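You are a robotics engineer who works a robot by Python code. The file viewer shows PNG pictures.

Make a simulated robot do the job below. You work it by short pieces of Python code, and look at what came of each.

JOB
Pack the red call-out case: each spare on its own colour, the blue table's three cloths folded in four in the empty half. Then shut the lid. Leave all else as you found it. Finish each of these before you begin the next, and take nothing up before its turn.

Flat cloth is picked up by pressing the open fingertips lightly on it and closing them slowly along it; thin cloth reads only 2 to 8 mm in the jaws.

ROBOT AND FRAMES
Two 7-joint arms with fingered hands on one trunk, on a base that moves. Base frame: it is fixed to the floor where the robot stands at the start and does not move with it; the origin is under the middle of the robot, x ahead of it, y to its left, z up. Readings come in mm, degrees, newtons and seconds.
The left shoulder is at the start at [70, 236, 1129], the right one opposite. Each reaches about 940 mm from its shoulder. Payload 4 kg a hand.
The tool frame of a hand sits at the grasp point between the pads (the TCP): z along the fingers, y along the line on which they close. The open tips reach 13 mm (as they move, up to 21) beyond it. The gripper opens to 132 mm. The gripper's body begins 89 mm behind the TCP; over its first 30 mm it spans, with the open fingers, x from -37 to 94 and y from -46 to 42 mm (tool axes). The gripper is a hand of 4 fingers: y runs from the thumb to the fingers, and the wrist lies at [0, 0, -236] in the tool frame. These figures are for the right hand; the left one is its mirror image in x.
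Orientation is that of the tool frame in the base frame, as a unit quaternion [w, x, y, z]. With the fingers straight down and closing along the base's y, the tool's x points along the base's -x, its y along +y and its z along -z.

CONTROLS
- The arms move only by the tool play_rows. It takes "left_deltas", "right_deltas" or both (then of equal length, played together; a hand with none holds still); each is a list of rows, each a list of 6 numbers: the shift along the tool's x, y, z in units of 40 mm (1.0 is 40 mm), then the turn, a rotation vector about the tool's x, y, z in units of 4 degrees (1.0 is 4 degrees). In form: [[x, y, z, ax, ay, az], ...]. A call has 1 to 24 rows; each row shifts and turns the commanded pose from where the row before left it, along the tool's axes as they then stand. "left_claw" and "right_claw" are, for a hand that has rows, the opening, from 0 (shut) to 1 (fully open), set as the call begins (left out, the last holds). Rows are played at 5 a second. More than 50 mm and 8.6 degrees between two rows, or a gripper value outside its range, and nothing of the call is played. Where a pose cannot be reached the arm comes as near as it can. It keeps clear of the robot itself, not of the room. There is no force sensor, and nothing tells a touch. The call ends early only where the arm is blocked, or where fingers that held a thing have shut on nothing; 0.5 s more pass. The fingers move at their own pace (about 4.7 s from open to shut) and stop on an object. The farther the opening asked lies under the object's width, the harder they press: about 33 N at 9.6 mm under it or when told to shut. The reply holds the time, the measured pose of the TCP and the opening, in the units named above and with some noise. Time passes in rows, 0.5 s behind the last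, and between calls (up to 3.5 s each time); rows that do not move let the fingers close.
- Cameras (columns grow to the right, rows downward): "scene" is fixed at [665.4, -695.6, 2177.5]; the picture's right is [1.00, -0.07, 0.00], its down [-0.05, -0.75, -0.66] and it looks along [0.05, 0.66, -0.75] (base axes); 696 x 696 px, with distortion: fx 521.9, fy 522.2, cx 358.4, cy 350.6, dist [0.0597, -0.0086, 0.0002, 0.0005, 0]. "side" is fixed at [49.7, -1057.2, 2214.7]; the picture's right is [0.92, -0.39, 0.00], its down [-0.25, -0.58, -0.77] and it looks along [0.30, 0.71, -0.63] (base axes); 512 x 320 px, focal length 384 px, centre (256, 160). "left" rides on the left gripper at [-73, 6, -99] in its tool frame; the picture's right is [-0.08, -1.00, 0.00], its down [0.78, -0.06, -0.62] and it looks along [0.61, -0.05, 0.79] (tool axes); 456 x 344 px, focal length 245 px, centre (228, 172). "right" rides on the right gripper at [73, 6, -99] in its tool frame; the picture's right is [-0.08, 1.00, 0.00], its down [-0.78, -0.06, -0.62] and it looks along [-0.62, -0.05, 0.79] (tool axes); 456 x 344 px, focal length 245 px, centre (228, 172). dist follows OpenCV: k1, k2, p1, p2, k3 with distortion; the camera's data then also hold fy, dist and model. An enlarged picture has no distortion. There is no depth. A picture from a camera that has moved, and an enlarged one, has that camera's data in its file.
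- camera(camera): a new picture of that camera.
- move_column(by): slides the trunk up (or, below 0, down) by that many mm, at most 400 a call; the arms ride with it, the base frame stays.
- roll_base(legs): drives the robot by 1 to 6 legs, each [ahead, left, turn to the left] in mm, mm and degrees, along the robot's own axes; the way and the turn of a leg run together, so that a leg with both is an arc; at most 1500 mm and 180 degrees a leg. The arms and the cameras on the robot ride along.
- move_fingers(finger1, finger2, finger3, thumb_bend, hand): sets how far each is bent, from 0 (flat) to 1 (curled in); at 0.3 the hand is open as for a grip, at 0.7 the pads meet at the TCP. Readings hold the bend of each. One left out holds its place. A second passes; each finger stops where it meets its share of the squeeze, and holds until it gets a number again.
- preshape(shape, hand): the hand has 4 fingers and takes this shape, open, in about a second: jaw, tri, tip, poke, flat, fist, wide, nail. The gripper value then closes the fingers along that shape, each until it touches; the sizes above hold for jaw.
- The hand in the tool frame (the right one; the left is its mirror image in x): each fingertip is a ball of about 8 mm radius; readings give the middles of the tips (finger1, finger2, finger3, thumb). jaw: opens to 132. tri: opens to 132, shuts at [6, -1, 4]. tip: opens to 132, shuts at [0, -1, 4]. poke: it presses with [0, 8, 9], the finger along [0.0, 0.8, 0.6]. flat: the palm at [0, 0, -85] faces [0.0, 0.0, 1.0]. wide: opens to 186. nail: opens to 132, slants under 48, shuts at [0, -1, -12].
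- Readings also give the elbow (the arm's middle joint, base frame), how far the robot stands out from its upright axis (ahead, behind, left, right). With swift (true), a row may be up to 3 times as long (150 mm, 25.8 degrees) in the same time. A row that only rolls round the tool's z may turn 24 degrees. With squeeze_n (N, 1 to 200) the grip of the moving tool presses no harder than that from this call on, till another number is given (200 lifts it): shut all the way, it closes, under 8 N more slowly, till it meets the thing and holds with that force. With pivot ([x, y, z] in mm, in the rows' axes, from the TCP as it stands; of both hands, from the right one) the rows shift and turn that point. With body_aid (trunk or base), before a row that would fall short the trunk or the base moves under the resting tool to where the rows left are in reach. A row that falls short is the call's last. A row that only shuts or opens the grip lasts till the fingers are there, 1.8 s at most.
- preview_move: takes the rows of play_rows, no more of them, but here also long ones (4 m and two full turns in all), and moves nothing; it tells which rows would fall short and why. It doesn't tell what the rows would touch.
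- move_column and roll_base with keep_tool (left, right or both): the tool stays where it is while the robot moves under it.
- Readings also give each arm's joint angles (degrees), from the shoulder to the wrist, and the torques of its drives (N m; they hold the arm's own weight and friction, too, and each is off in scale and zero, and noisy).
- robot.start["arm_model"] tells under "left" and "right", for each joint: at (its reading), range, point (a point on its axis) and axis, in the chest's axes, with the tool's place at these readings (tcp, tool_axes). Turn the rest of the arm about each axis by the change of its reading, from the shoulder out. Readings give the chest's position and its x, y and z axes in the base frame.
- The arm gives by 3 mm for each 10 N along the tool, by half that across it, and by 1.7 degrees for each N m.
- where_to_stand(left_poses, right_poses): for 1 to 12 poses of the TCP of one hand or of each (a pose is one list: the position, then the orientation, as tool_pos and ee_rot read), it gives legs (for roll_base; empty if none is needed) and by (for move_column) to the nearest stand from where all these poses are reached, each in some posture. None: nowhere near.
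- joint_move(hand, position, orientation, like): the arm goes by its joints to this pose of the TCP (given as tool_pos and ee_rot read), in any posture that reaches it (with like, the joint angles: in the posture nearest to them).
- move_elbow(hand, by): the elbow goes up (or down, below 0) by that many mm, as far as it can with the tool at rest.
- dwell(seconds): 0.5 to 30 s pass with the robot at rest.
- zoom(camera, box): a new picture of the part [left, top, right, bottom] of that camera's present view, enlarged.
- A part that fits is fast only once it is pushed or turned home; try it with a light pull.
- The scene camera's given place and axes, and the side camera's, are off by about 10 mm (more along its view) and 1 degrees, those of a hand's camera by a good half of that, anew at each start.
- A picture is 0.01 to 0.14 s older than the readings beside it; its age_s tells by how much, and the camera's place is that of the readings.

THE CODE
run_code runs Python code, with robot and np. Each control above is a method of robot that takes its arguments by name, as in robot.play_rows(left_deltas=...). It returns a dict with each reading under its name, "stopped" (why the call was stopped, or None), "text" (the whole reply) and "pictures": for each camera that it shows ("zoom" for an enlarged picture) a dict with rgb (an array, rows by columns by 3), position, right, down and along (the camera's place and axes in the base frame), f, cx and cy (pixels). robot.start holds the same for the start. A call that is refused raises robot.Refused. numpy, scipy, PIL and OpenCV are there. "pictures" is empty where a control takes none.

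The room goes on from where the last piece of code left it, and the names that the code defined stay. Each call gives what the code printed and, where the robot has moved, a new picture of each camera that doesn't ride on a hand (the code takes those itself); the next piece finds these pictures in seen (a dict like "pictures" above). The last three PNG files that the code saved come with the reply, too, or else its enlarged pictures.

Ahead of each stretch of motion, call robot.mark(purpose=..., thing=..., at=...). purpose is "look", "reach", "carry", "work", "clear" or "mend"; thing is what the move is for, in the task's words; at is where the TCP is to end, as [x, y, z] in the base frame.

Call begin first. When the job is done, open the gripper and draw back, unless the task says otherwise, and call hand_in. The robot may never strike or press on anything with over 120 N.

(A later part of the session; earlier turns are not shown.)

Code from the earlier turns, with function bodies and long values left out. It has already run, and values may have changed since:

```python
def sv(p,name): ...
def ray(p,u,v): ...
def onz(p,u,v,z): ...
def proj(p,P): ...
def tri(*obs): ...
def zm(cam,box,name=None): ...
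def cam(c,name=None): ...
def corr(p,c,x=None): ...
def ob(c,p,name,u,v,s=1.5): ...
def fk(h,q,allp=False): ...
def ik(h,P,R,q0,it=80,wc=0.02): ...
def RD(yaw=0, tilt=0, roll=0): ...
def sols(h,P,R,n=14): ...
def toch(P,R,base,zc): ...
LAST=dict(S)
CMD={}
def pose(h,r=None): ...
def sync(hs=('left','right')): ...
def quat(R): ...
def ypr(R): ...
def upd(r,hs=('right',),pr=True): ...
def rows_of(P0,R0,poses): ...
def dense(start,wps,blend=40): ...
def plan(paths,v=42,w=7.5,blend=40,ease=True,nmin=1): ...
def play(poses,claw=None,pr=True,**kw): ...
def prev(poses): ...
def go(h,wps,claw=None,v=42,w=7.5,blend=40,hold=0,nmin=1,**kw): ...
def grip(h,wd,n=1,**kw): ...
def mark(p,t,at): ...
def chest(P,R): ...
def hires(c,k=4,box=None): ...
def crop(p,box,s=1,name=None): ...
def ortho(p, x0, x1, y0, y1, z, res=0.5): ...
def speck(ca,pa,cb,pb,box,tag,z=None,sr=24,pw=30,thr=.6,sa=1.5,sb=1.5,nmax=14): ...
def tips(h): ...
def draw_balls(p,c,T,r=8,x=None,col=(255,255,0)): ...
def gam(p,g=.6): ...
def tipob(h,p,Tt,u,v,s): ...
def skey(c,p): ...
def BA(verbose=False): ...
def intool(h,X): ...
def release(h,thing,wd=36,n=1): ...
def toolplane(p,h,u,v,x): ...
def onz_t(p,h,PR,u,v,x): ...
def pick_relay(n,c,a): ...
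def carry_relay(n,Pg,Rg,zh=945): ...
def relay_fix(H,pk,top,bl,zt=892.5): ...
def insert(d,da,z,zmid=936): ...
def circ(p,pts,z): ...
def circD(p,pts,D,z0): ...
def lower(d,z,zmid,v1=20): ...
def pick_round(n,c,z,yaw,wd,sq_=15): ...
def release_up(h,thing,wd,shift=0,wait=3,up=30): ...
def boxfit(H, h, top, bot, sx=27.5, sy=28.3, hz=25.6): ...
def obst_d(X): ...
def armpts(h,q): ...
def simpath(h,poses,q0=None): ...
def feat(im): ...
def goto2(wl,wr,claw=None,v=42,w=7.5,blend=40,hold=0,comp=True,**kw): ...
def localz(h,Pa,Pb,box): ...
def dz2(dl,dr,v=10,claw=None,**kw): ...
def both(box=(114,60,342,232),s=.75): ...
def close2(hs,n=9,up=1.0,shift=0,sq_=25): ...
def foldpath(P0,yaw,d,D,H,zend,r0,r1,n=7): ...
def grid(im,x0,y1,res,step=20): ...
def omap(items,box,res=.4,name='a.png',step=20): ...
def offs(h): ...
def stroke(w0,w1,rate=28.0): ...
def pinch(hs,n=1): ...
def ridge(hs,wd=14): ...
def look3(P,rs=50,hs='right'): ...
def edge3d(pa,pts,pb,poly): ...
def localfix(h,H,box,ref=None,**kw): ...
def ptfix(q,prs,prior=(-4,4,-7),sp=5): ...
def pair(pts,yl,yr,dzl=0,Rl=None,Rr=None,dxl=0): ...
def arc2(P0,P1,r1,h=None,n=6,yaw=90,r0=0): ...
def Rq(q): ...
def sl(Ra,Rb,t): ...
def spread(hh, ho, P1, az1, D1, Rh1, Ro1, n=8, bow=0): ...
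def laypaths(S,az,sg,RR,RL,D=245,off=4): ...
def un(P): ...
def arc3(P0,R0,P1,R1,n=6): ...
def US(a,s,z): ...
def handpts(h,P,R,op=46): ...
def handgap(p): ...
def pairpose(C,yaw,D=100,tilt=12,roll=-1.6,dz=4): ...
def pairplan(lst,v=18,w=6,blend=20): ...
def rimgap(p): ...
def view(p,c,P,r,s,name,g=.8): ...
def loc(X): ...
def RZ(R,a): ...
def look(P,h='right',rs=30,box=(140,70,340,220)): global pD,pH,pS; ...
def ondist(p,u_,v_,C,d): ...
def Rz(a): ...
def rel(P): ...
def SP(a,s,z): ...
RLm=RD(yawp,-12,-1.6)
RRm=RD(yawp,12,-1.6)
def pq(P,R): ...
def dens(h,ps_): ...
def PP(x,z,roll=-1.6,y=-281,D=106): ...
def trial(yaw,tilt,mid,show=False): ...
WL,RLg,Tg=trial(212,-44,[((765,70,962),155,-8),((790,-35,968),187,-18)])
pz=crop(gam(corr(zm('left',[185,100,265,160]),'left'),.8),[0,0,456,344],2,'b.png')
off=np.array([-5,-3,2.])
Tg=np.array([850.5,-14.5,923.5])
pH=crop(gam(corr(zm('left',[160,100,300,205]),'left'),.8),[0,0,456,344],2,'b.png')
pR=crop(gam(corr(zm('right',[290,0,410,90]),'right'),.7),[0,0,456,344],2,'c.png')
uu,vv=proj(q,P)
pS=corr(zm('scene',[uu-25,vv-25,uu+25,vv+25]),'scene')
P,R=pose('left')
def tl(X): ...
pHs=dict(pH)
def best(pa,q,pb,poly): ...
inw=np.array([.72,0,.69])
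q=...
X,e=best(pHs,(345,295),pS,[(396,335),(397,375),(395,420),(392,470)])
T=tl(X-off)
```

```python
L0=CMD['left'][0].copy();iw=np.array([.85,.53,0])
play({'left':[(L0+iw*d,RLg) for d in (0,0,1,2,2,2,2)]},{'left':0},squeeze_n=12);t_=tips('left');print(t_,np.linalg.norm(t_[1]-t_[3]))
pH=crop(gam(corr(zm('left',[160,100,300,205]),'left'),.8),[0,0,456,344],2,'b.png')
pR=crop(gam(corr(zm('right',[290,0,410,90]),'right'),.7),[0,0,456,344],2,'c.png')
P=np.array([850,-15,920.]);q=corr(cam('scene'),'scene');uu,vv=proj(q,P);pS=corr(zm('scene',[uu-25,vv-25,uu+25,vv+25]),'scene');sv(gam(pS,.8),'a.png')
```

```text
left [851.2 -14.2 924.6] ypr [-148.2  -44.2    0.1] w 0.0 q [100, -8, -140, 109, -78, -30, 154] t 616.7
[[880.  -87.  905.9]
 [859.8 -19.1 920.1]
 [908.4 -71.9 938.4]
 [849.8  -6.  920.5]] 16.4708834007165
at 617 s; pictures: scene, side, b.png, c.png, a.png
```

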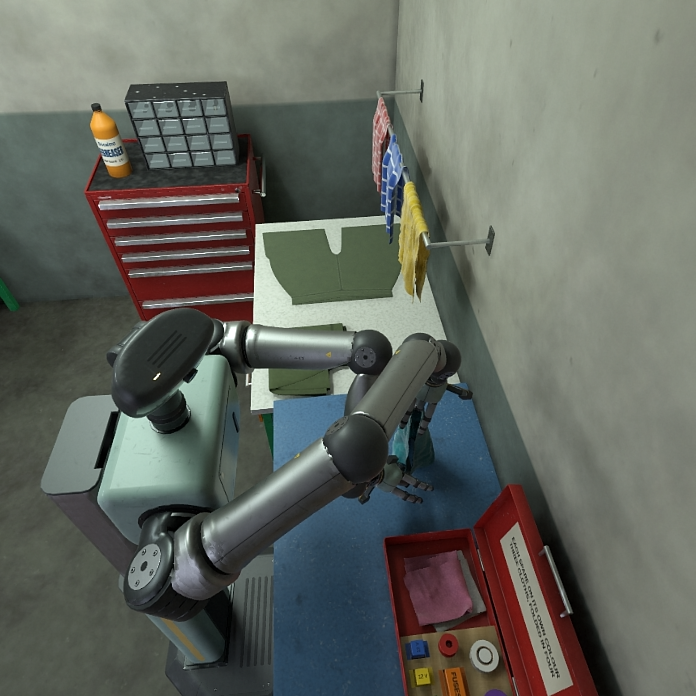

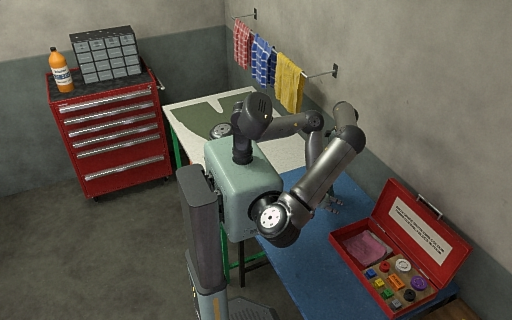

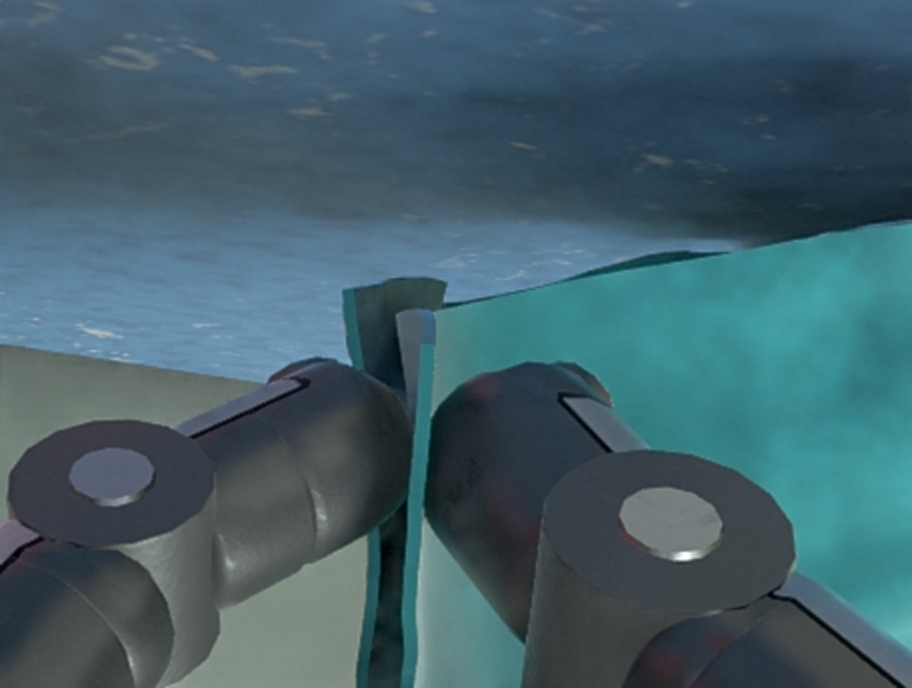

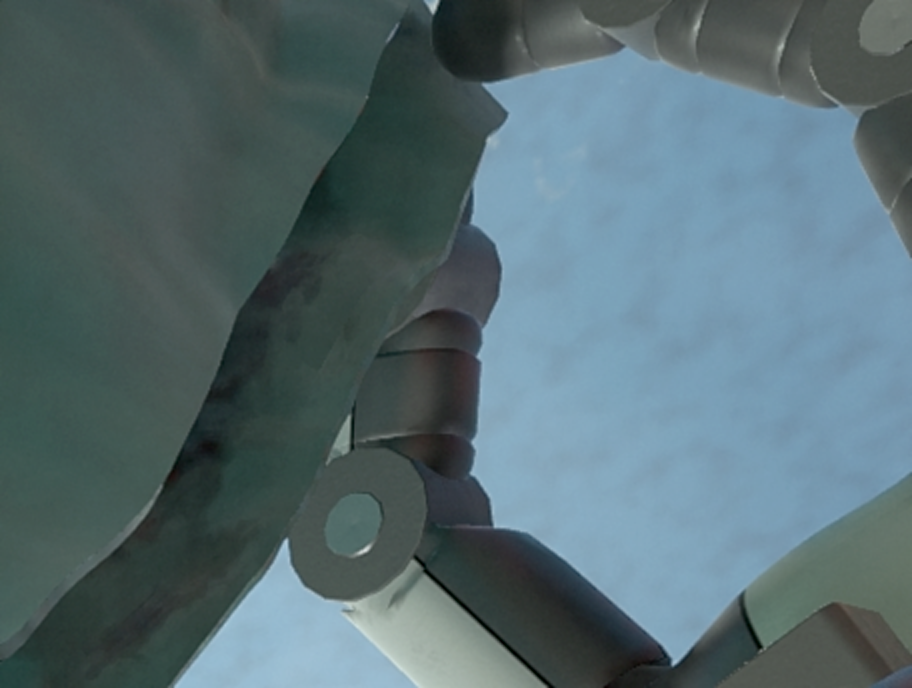

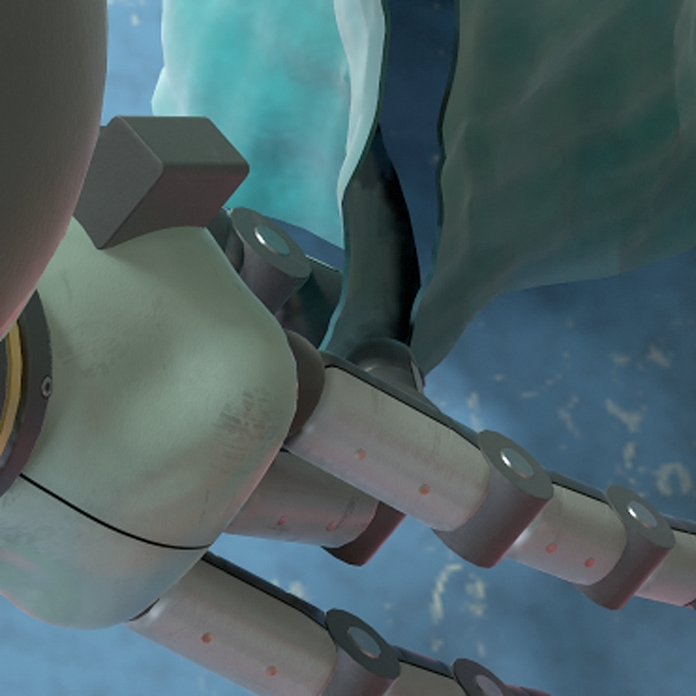

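```python
RR=RD(45,20);RL=RD(45,14);Sc=(795,25);Dd=252
Wl,Wr,fin,u,n=laypaths(Sc,45,-1,RR,RL,Dd);S3=np.array([*Sc,0.])
P1=Wr[0][0].copy();P1[2]=1185;print(P1)
tab=[((878,30,1192),(150,10,10),205,85,244,(188,-24)),((868,0,1228),(125,10,4),160,100,244,(155,-14)),((835,-25,1256),(100,12,0),118,115,245,(118,-14)),((780,-25,1262),(75,15,0),82,150,246,(85,-10)),((712,-8,1246),(57,18,0),58,210,248,(60,2)),((655,8,1216),(48,20,0),48,245,251,(48,11)),(tuple(P1),(45,20,0),45,252,252,(45,14))]
WR=[];WL=[]
for Pr,yr,a,r_,D_,yl in tab:
    Pr=np.array(Pr,float);WR.append((Pr,RD(*yr)));WL.append((Pr+[r_*np.cos(np.radians(a))+4,r_*np.sin(np.radians(a)),3-np.sqrt(D_**2-r_**2)],RD(*yl)))
p=plan({'left':WL,'right':WR},v=28,w=7.5,blend=20);t=prev(p);print(len(p['left']),t[:400]);print(handgap(p))
print([int(np.linalg.norm(a[0]-b[0])) for a,b in zip(p['left'],p['right'])])
GL2=SP(9,68,875);GR2=SP(12,-40,871)
for h,tail in (('left',Wl[1:]+[fin[0],(SP(100,88,955),RD(80,0)),(GL2,RLm)]),('right',Wr[1:]+[fin[1],(SP(-95,20,950),RD(80,15)),(GR2,RRm)])):
    d=plan({h:(WL if h=='left' else WR)+tail},v=40,w=8)[h];res=simpath(h,d);print(h,round(max(e for q,e,m in res),1),[int(m) for q,e,m in res])
```

```text
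[ 628.1   13.7 1185. ]
27 every row is in reach
left fingertips at the last pose, as now bent (base frame): [[771.0, 262.0, 1191.0], [804.0, 199.0, 1182.0], [738.0, 232.0, 1180.0], [816.0, 186.0, 1184.0]]
right fingertips at the last pose, as now bent (base frame): [[557.0, 54.0, 1174.0], [622.0, 21.0, 1179.0], [587.0, 85.0, 1190.0], [633.0, 9.0, 1181.0]]
[72, 61, 53, 47, 43, 42, 43, 46, 50, 56, 64, 73, 82, 91, 96, 99, 103, 108, 112, 116, 122, 129, 131, 135, 140, 148, 146]
[244, 242, 241, 239, 238, 237, 237, 237, 237, 237, 237, 237, 238, 238, 238, 238, 238, 240, 240, 239, 239, 243, 245, 246, 250, 252, 254]
left 0.0 [6, 9, 13, 16, 15, 14, 13, 12, 13, 13, 14, 15, 15, 14, 12, 10, 8, 6, 4, 3, 2, 0, 0, 0, 3, 6, 9, 10, 12, 13, 14, 15, 16, 17, 15, 13, 11, 11, 11, 12, 14, 16, 18, 20, 22, 24, 23]
right 0.0 [10, 10, 11, 12, 13, 15, 16, 16, 17, 18, 18, 19, 19, 20, 20, 17, 15, 16, 17, 17, 17, 19, 21, 23, 25, 24, 22, 24, 24, 24, 24, 25, 24, 22, 19, 16, 12, 6, 3]
at 617 s; pictures: scene, side
```

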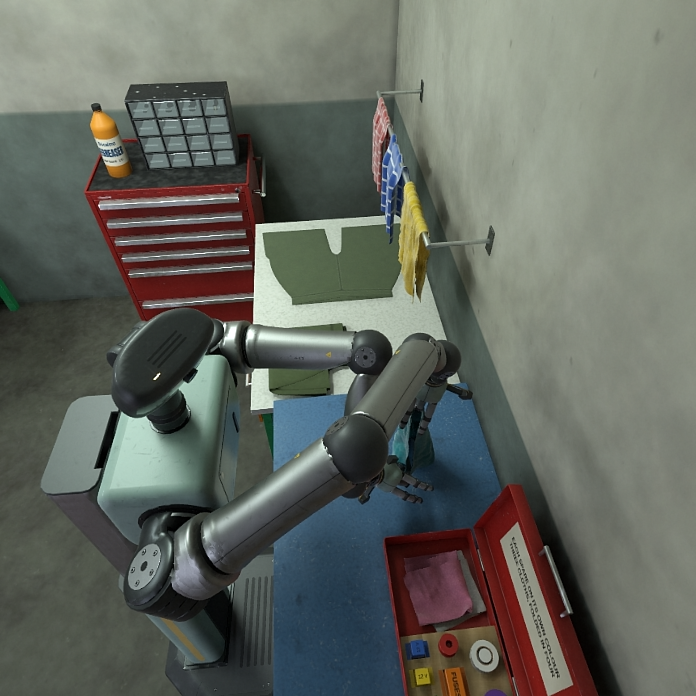

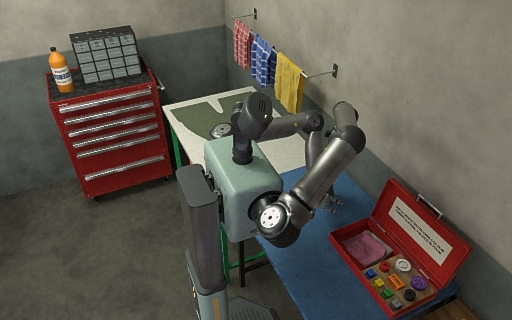

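```python
mark('work','teal cloth',list(P1.round()))
pp=p;r=play({h:pp[h][:12] for h in pp})
for h in ('left','right'): t_=tips(h);print(np.linalg.norm(t_[1]-t_[3]))
pR=crop(gam(corr(cam('right'),'right'),.8),[0,0,456,344],2,'b.png')
pL=crop(gam(corr(cam('left'),'left'),.8),[0,0,456,344],2,'c.png')
```

```text
left [ 780.2   56.2 1027.7] ypr [134.9 -14.    0.1] w 0.0 q [114, 55, -122, 131, -60, -4, 27] t 619.6
right [ 848.4  -13.9 1244.6] ypr [111.7  11.1   2.1] w 0.0 q [129, -5, -110, 74, -64, 47, -24] t 619.6
  off by right [-1.9 -0.5  1.6]
16.47088340071655
15.374654467662058
at 620 s; pictures: scene, side, b.png, c.png
```

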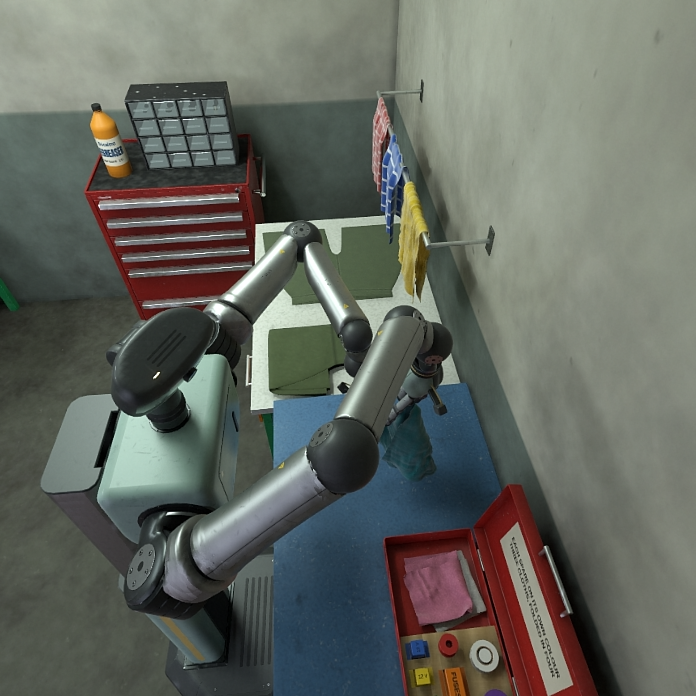

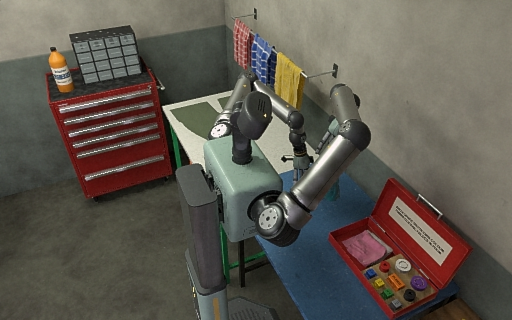

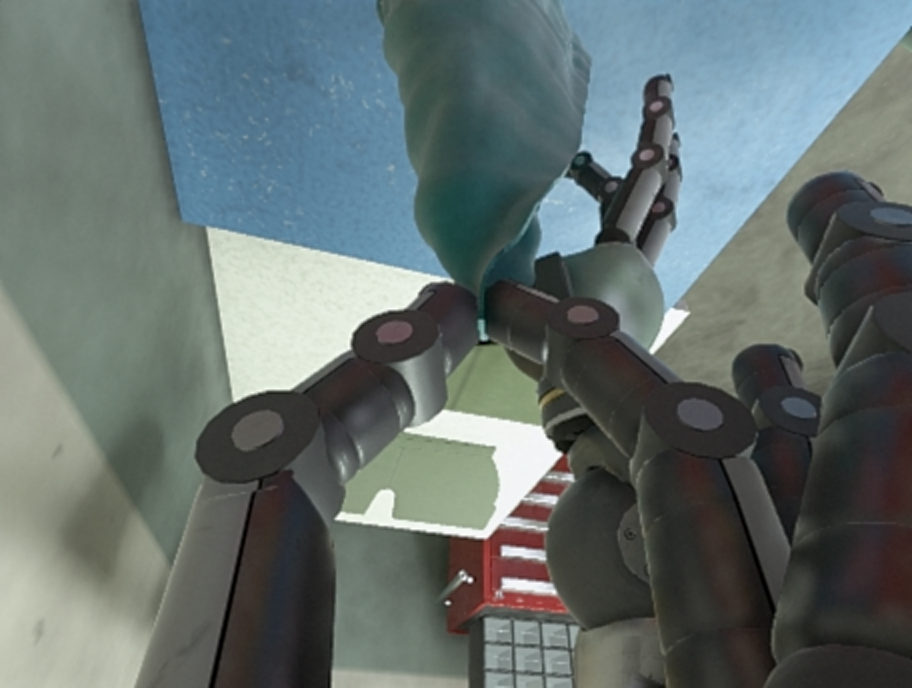

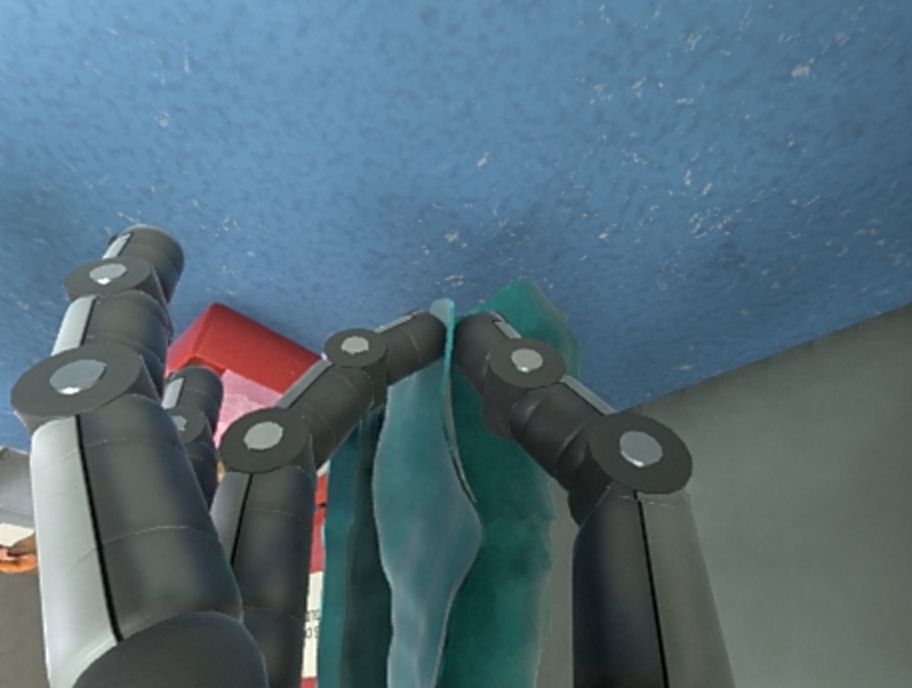

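```python
r=play({h:pp[h][12:] for h in pp})
P=np.array([715,103,1050.])
q=corr(cam('scene'),'scene');uu,vv=proj(q,P);pS=corr(zm('scene',[uu-90,vv-90,uu+90,vv+90]),'scene');sv(gam(pS,.8),'a.png')
pR=crop(gam(corr(cam('right'),'right'),.8),[0,0,456,344],2,'b.png')
pL=crop(gam(corr(cam('left'),'left'),.8),[0,0,456,344],2,'c.png')
```

```text
left [ 809.5  191.5 1188.4] ypr [45.2 14.1 -0.1] w 0.0 q [146, 51, -132, 122, -82, 16, -74] t 625.8
right [ 625.9   13.1 1185.5] ypr [45.  19.8 -0.3] w 0.0 q [127, -7, -85, 122, -69, 10, 92] t 625.8
  off by right [-2.2 -0.6  0.5]
at 627 s; pictures: scene, side, a.png, b.png, c.png
```

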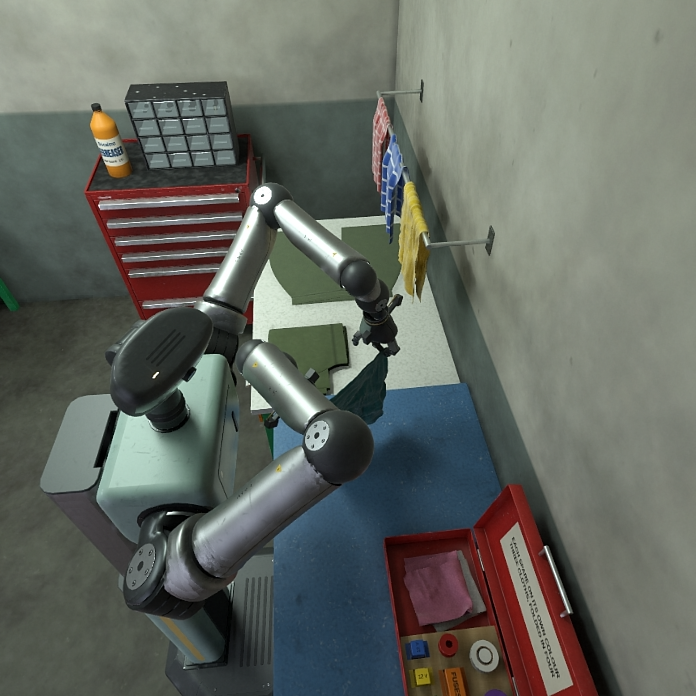

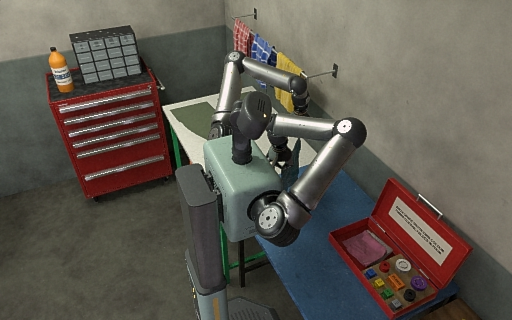

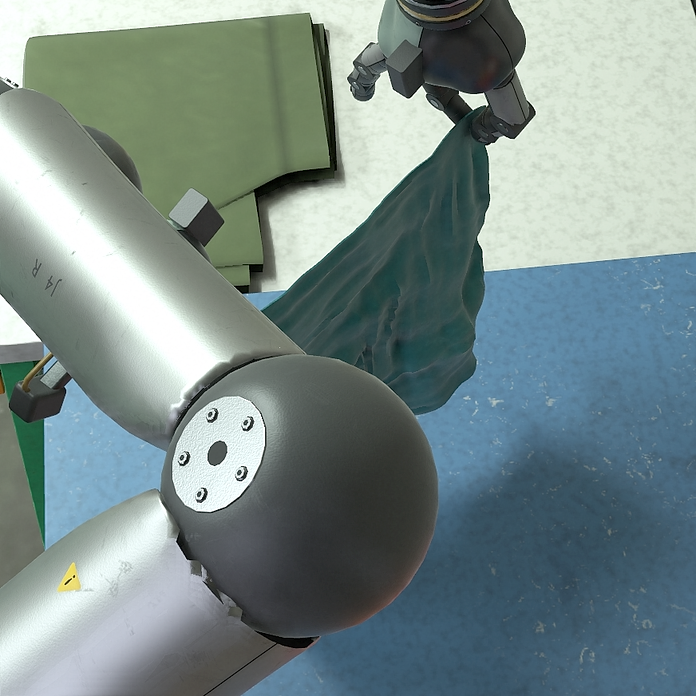

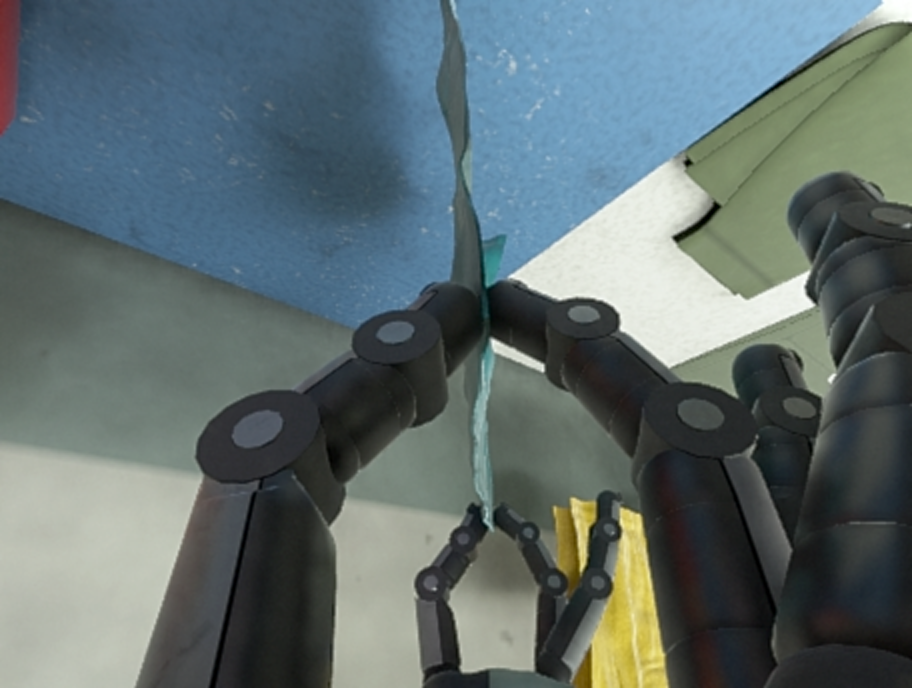

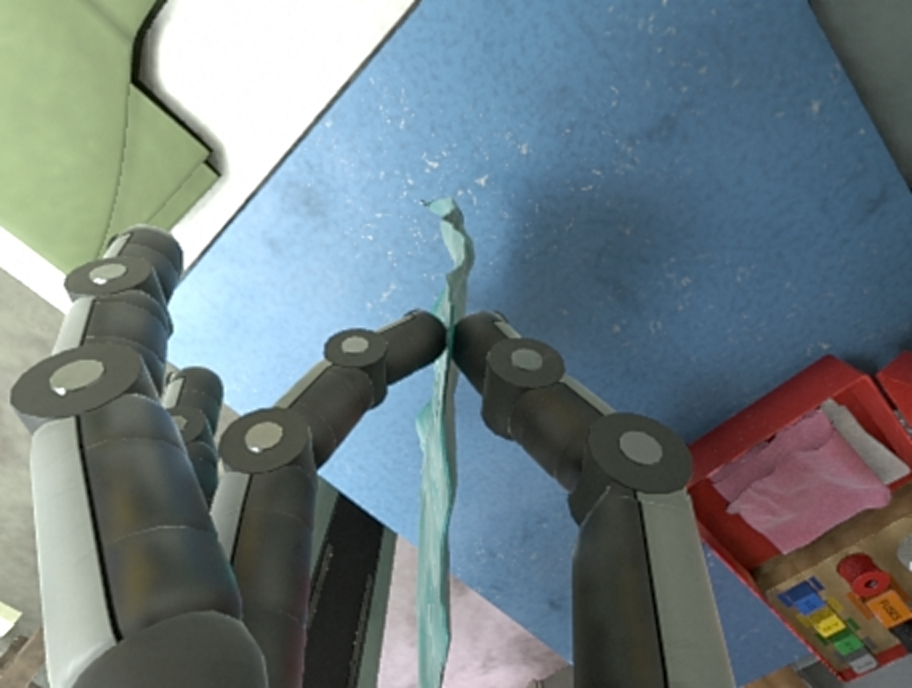

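```python
mark('work','teal cloth',list(Wr[-1][0].round()))
p=plan({'left':Wl[1:],'right':Wr[1:]},v=20,w=6,blend=30);t=prev(p);print(len(p['left']),t[:60])
play(p)
P=np.array([780,40,900.])
q=corr(cam('scene'),'scene');uu,vv=proj(q,P);pS=corr(zm('scene',[uu-90,vv-90,uu+90,vv+90]),'scene');sv(gam(pS,.8),'a.png')
pR=crop(gam(corr(cam('right'),'right'),1),[0,0,456,344],2,'b.png')
pL=crop(gam(corr(cam('left'),'left'),1),[0,0,456,344],2,'c.png')
```

```text
16 every row is in reach
left fingertips at the last pose, as n
left [ 950.8   49.4 1004. ] ypr [44.8 14.1  0.1] w 0.0 q [109, 22, -127, 90, -65, 4, -69] t 631.1
right [ 767.8 -128.  1000.9] ypr [45.  20.2  0. ] w 0.0 q [106, 16, -116, 123, -53, -16, 58] t 631.1
at 631 s; pictures: scene, side, a.png, b.png, c.png
```

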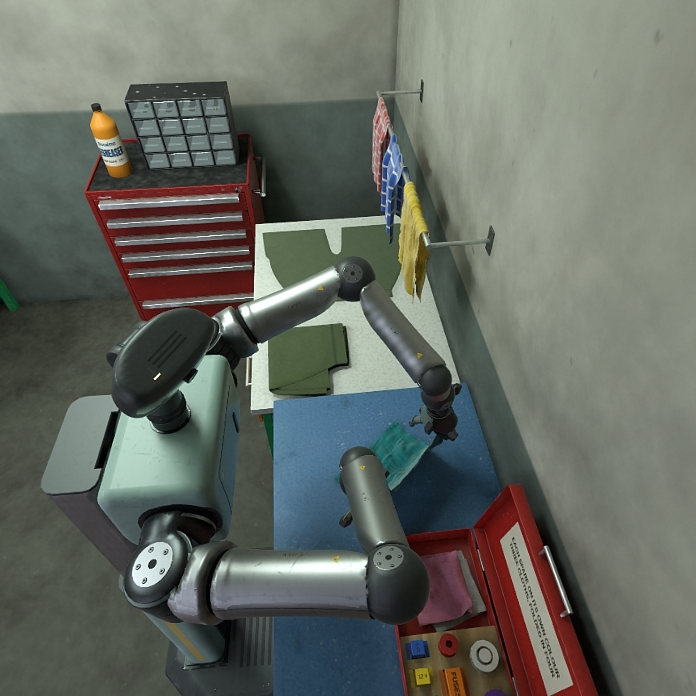

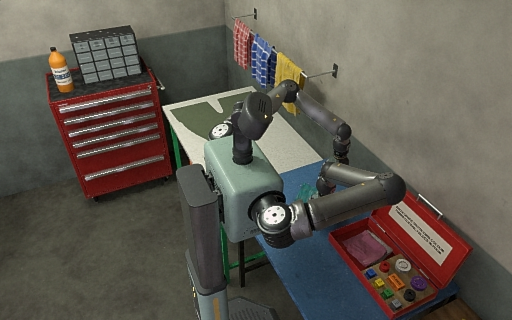

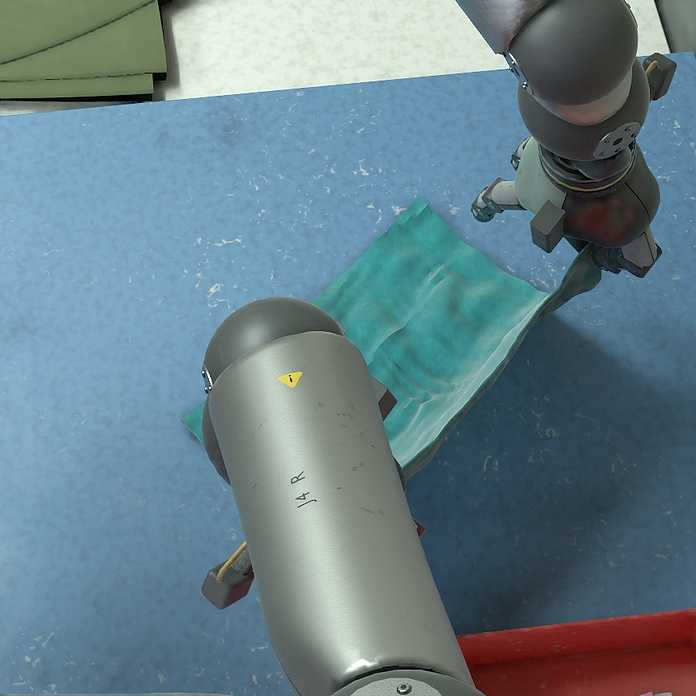

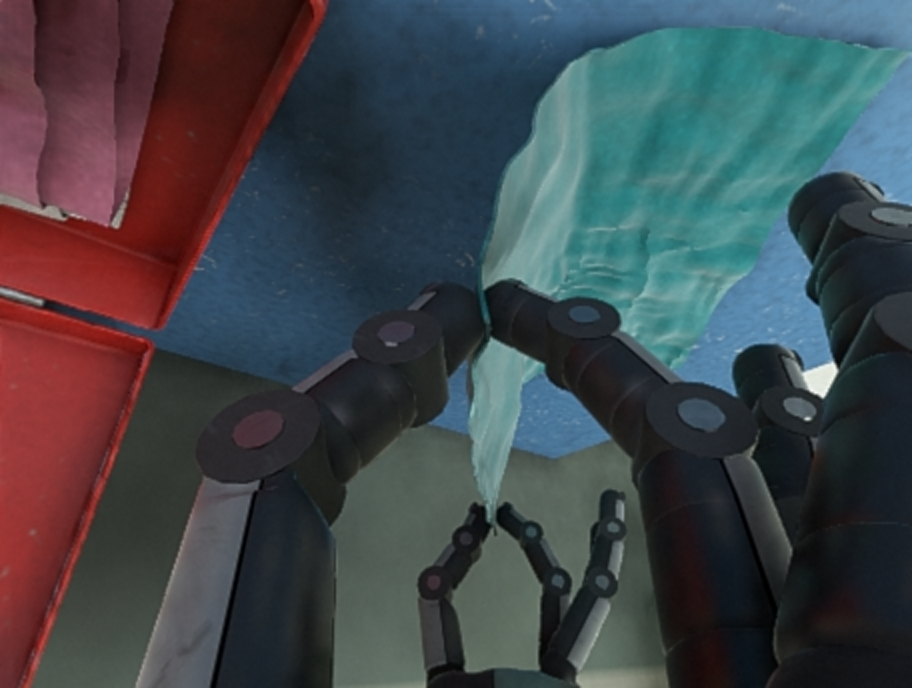

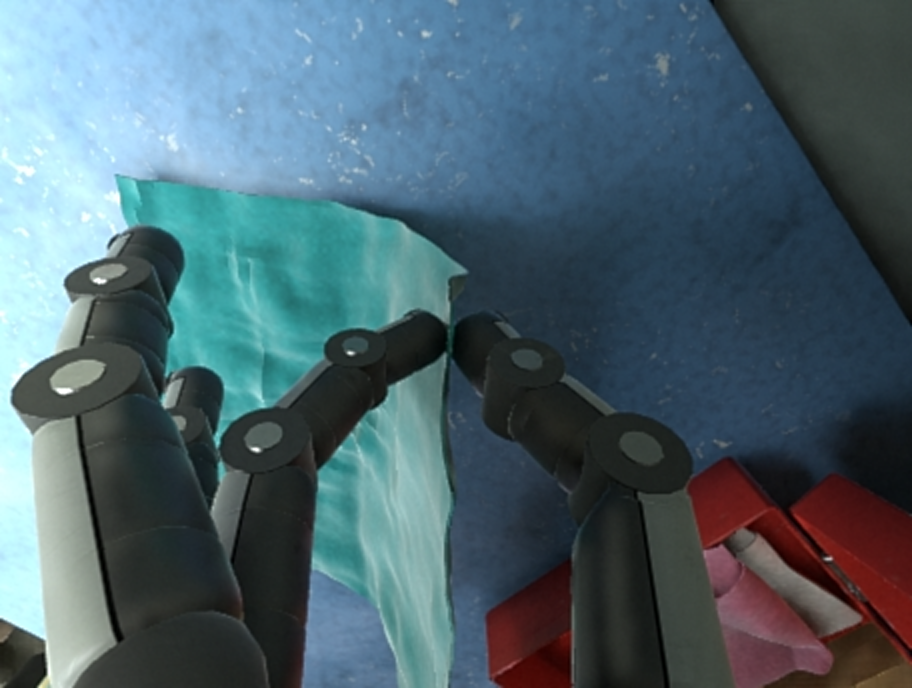

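```python
for nm,q,z in (('H',(420,197),861),('F',(181,419),859),('edge',(365,250),859),('edge',(312,300),859),('side',(470,245),859),('side',(520,280),859),('sideR',(203,440),859)): print('S',nm,rel(onz(pS,*q,z)))
for nm,q,z in (('H',(116,175),865),('side',(230,192),863),('side',(330,201),863),('sideR',(340,580),863)): print('L',nm,rel(onz(pL,*q,z)))
for nm,q,z in (('F',(910,52),859),('side',(800,35),859),('side',(670,29),859),('edge',(850,130),859),('edge',(755,265),859),('edge',(700,330),859)): print('R',nm,rel(onz(pR,*q,z)))
print('pinches',rel(tips('right')[[1,3]].mean(0)),rel(tips('left')[[1,3]].mean(0)))
pz=crop(gam(corr(zm('right',[190,120,310,210]),'right'),.7),[0,0,456,344],2,'a.png')
pz2=crop(gam(corr(zm('right',[215,235,275,280]),'right'),.7),[0,0,456,344],2,'b.png')
pz3=crop(gam(corr(zm('left',[175,120,275,195]),'left'),.7),[0,0,456,344],2,'c.png')
```

```text
S H [158.2  79.5]
S F [-103.2   93.2]
S edge [93.5 82.3]
S edge [33.4 84.9]
S side [149.2  24. ]
S side [148.6 -23.5]
S sideR [-105.3   70.1]
L H [152.4  79. ]
L side [147.2  23.7]
L side [145.7 -27.4]
L sideR [-127.3  -23.2]
R F [-102.    98.8]
R side [-113.2   48.7]
R side [-120.3   -5.1]
R edge [-65.4  95.8]
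R edge [34.1 93.5]
R edge [111.9  84.3]
pinches [-125.3  -87.7] [129.  -92.4]
at 631 s; pictures: a.png, b.png, c.png
```

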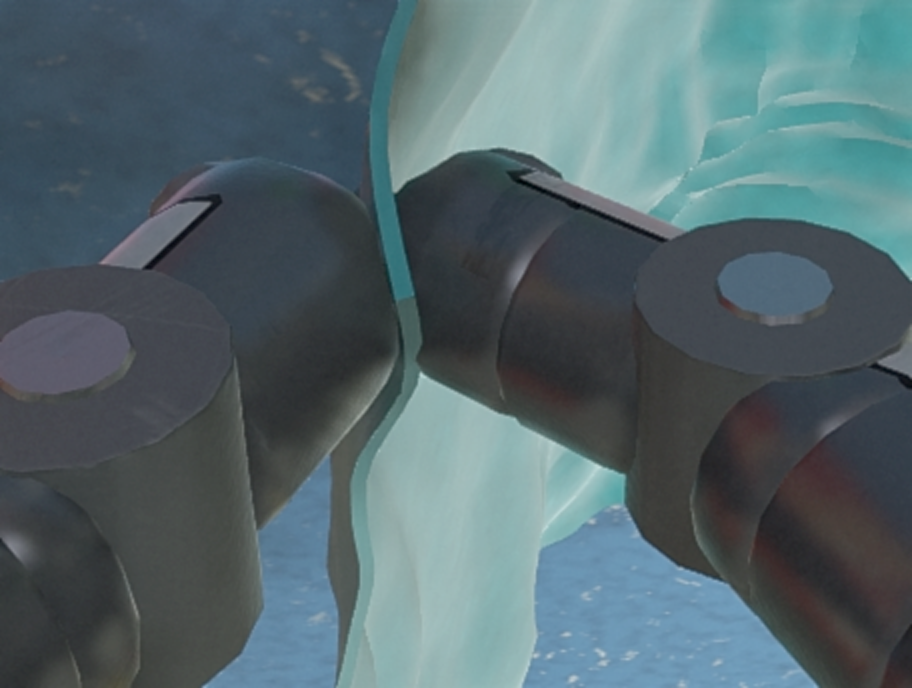

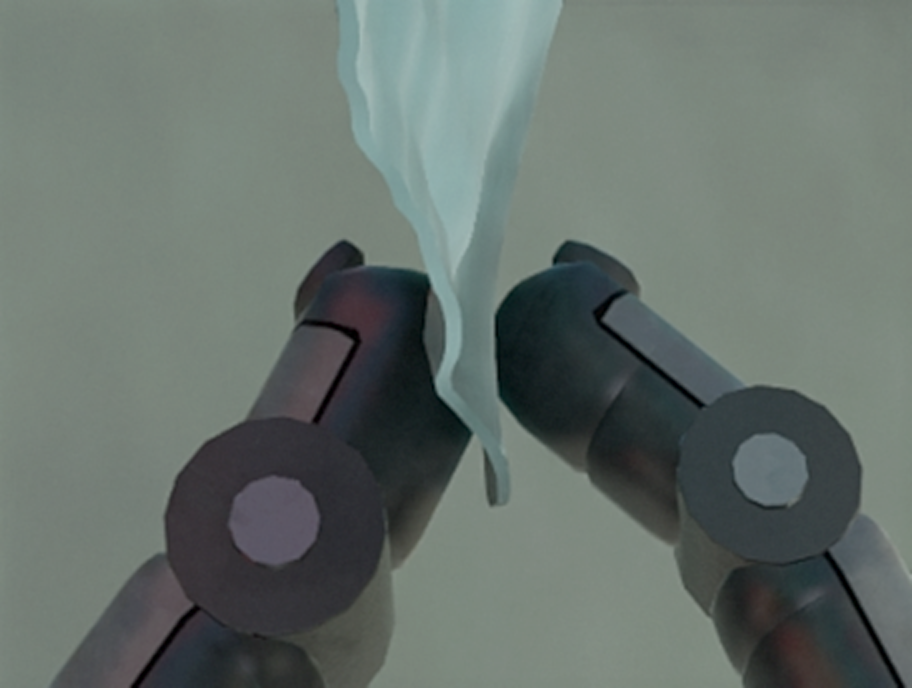

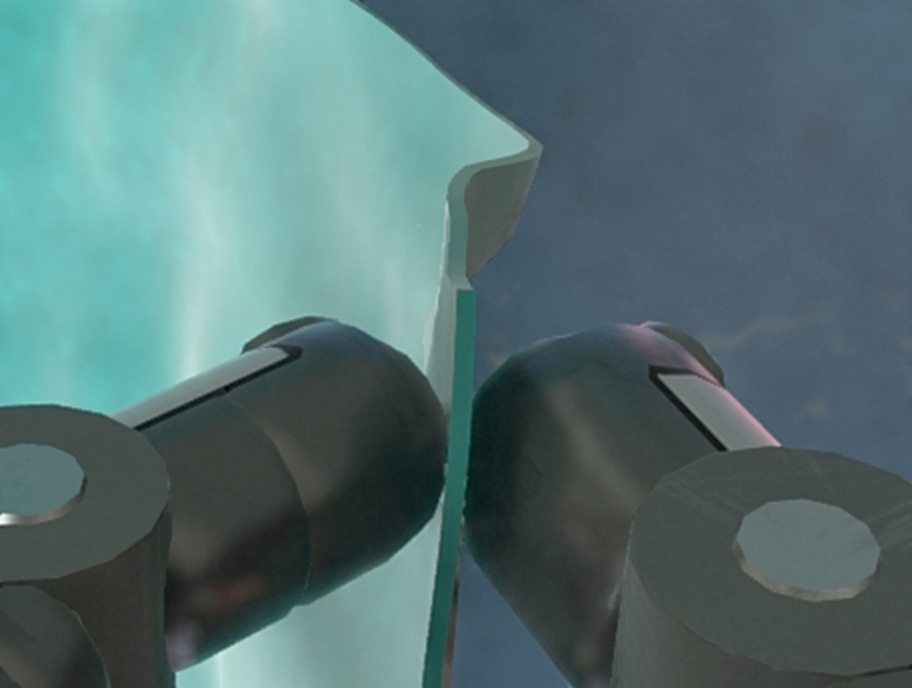

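```python
PLf=SP(146,36,895);PRf=SP(-106,49,890)
RL2=RD(42,12,-2);RR2=RD(42,18,-2)
p=plan({'left':arc3(*CMD['left'],PLf,RL2),'right':arc3(*CMD['right'],PRf,RR2)},v=16,w=6,blend=20);t=prev(p);print(len(p['left']),t[:300])
mark('work','teal cloth',list(PRf.round()))
if t.startswith('every'):
    play(p);print(tips('right'),tips('left'))
    P=np.array([785,60,870.])
    q=corr(cam('scene'),'scene');uu,vv=proj(q,P);pS=corr(zm('scene',[uu-70,vv-70,uu+70,vv+70]),'scene');sv(gam(pS,.9),'a.png')
    pR=crop(gam(corr(cam('right'),'right'),1),[0,0,456,344],2,'b.png')
    pL=crop(gam(corr(cam('left'),'left'),1),[0,0,456,344],2,'c.png')
```

```text
13 every row is in reach
left fingertips at the last pose, as now bent (base frame): [[837.0, 226.0, 899.0], [867.0, 161.0, 889.0], [803.0, 197.0, 890.0], [878.0, 148.0, 891.0]]
right fingertips at the last pose, as now bent (base frame): [[616.0, 28.0, 882.0], [680.0, -8.0, 884.0], [648.0, 58.0, 897.0
left [872.3 153.8 895.8] ypr [41.8 12.2 -1.9] w 0.0 q [96, 41, -125, 99, -63, -12, -81] t 634.2
right [684.5 -15.4 890.9] ypr [42.  18.1 -1.9] w 0.0 q [91, -10, -120, 109, -53, -25, 71] t 634.2
[[616.   28.3 882.9]
 [680.7  -7.6 884.3]
 [648.6  57.3 897.3]
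 [689.2 -18.5 886.4]] [[837.8 226.5 899.6]
 [867.2 161.2 889.7]
 [803.8 197.8 889.5]
 [878.6 149.3 890.6]]
at 634 s; pictures: scene, side, a.png, b.png, c.png
```

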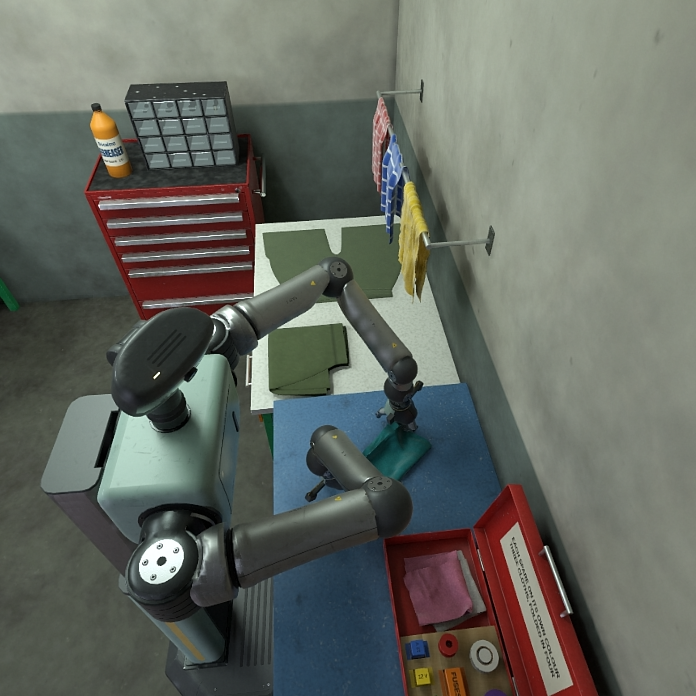

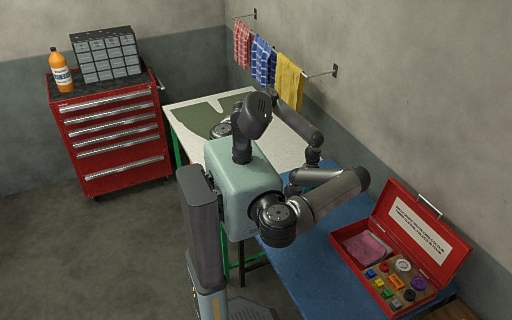

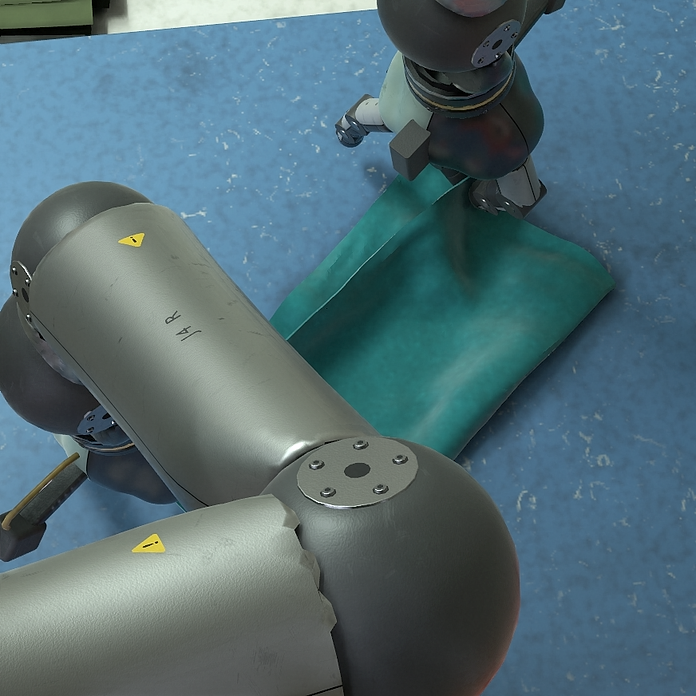

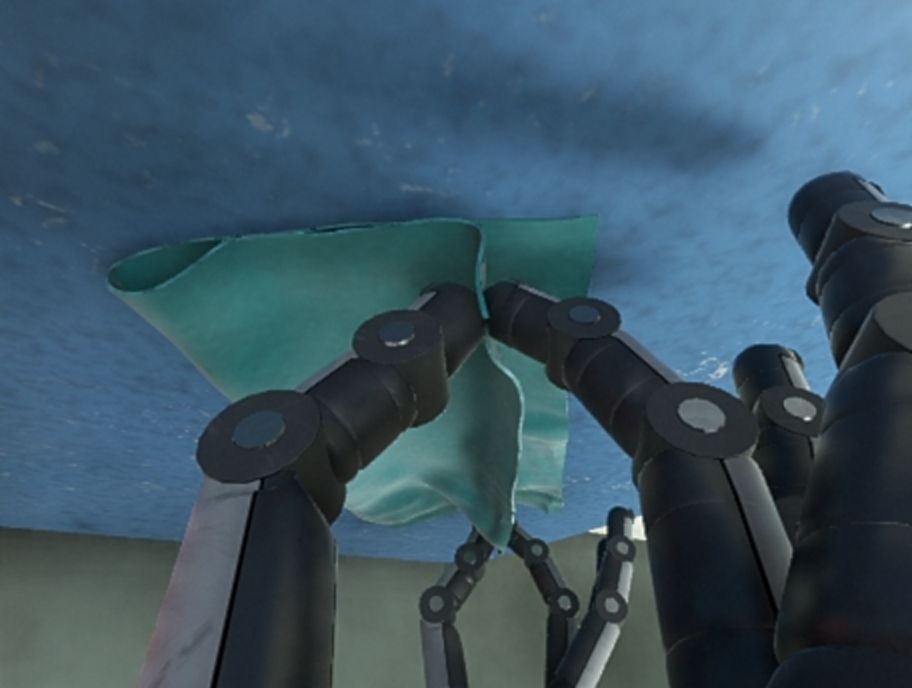

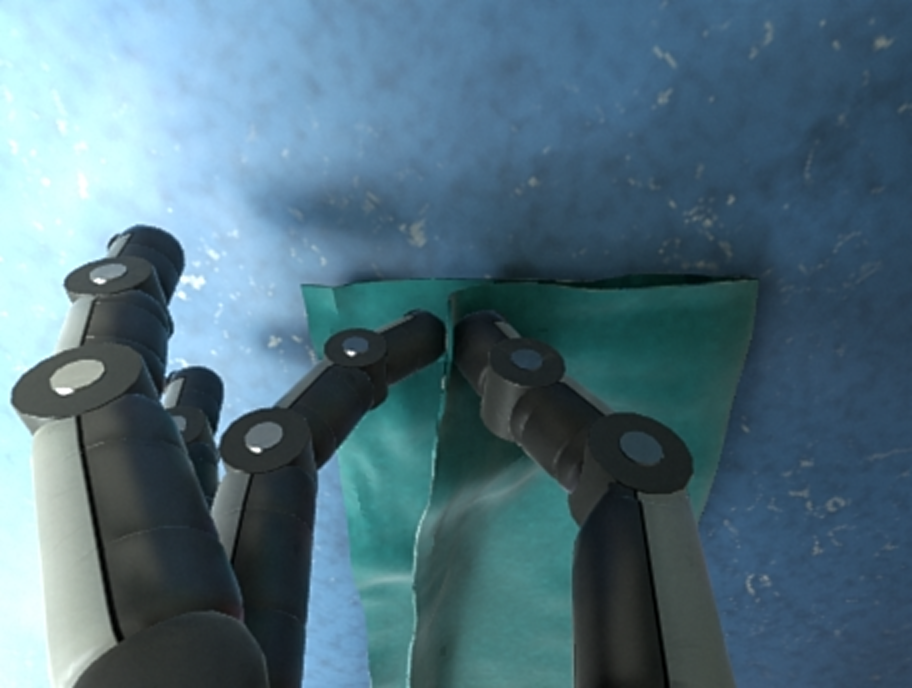

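```python
print('L: H',rel(onz(pL,302,284,865)),'fold',rel(onz(pL,758,280,869)),'edge',rel(onz(pL,345,500,863)),rel(onz(pL,360,590,863)))
print('R: F',rel(onz(pR,597,214,859)),'fold',rel(onz(pR,106,278,866)),'edge',rel(onz(pR,568,400,859)))
print('S fold',rel(onz(pS,614,282,866)),rel(onz(pS,530,375,866)),rel(onz(pS,465,448,866)))
for q in ((420,213),(375,252),(335,295),(292,335)):
    X,e=best(pS,q,pL,[(445,380),(437,440),(430,500),(416,550),(413,600),(414,650),(410,688)]);print(rel(X),X[2],e)
```

```text
L: H [153.5  87.8] fold [160. -56.] edge [59.5 81.7] [ 5.3 79.2]
R: F [-108.5   86.6] fold [-114.1  -51. ] edge [ 5.3 86.2]
S fold [153.8 -54.7] [ 73.  -53.8] [ 12.8 -53.5]
[94.9 44.7] 908.2628030452161 [0.0, 0.0]
[58.8 48.8] 906.1015493380921 [0.0, 0.0]
[24.1 49.7] 902.1683412360842 [0.0, 0.0]
[-8.6 53.2] 896.3816860982488 [0.6, 0.6]
at 634 s; pictures: none, as the robot has not moved
```

```python
mark('clear','teal cloth',list(SP(-106,80,935).round()))
sq=[(0,-3),(1,-6),(2,-7),(4,-7),(9,-7),(17,-6),(25,-3),(31,6),(33,22),(33,45)]
p={h:[(CMD[h][0]+US(0,s,z),CMD[h][1]) for s,z in sq] for h in ('left','right')}
t=prev(p);print(t[:60])
if t.startswith('every'):
    play(p,{'left':46,'right':46})
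    q=corr(cam('scene'),'scene');uu,vv=proj(q,P);pS=corr(zm('scene',[uu-70,vv-70,uu+70,vv+70]),'scene');sv(gam(pS,.8),'a.png')
    pR=crop(gam(corr(cam('right'),'right'),.8),[0,0,456,344],2,'b.png')
    pL=crop(gam(corr(cam('left'),'left'),.8),[0,0,456,344],2,'c.png')
```

```text
every row is in reach
left fingertips at the last pose, as n
left [848.3 176.3 940.2] ypr [41.8 12.2 -1.9] w 45.5 q [99, 49, -120, 107, -70, -13, -81] t 637.3
right [660.8   8.6 935.9] ypr [42.  18.1 -1.9] w 46.2 q [92, -12, -111, 111, -64, -23, 78] t 637.3
at 637 s; pictures: scene, side, a.png, b.png, c.png
```

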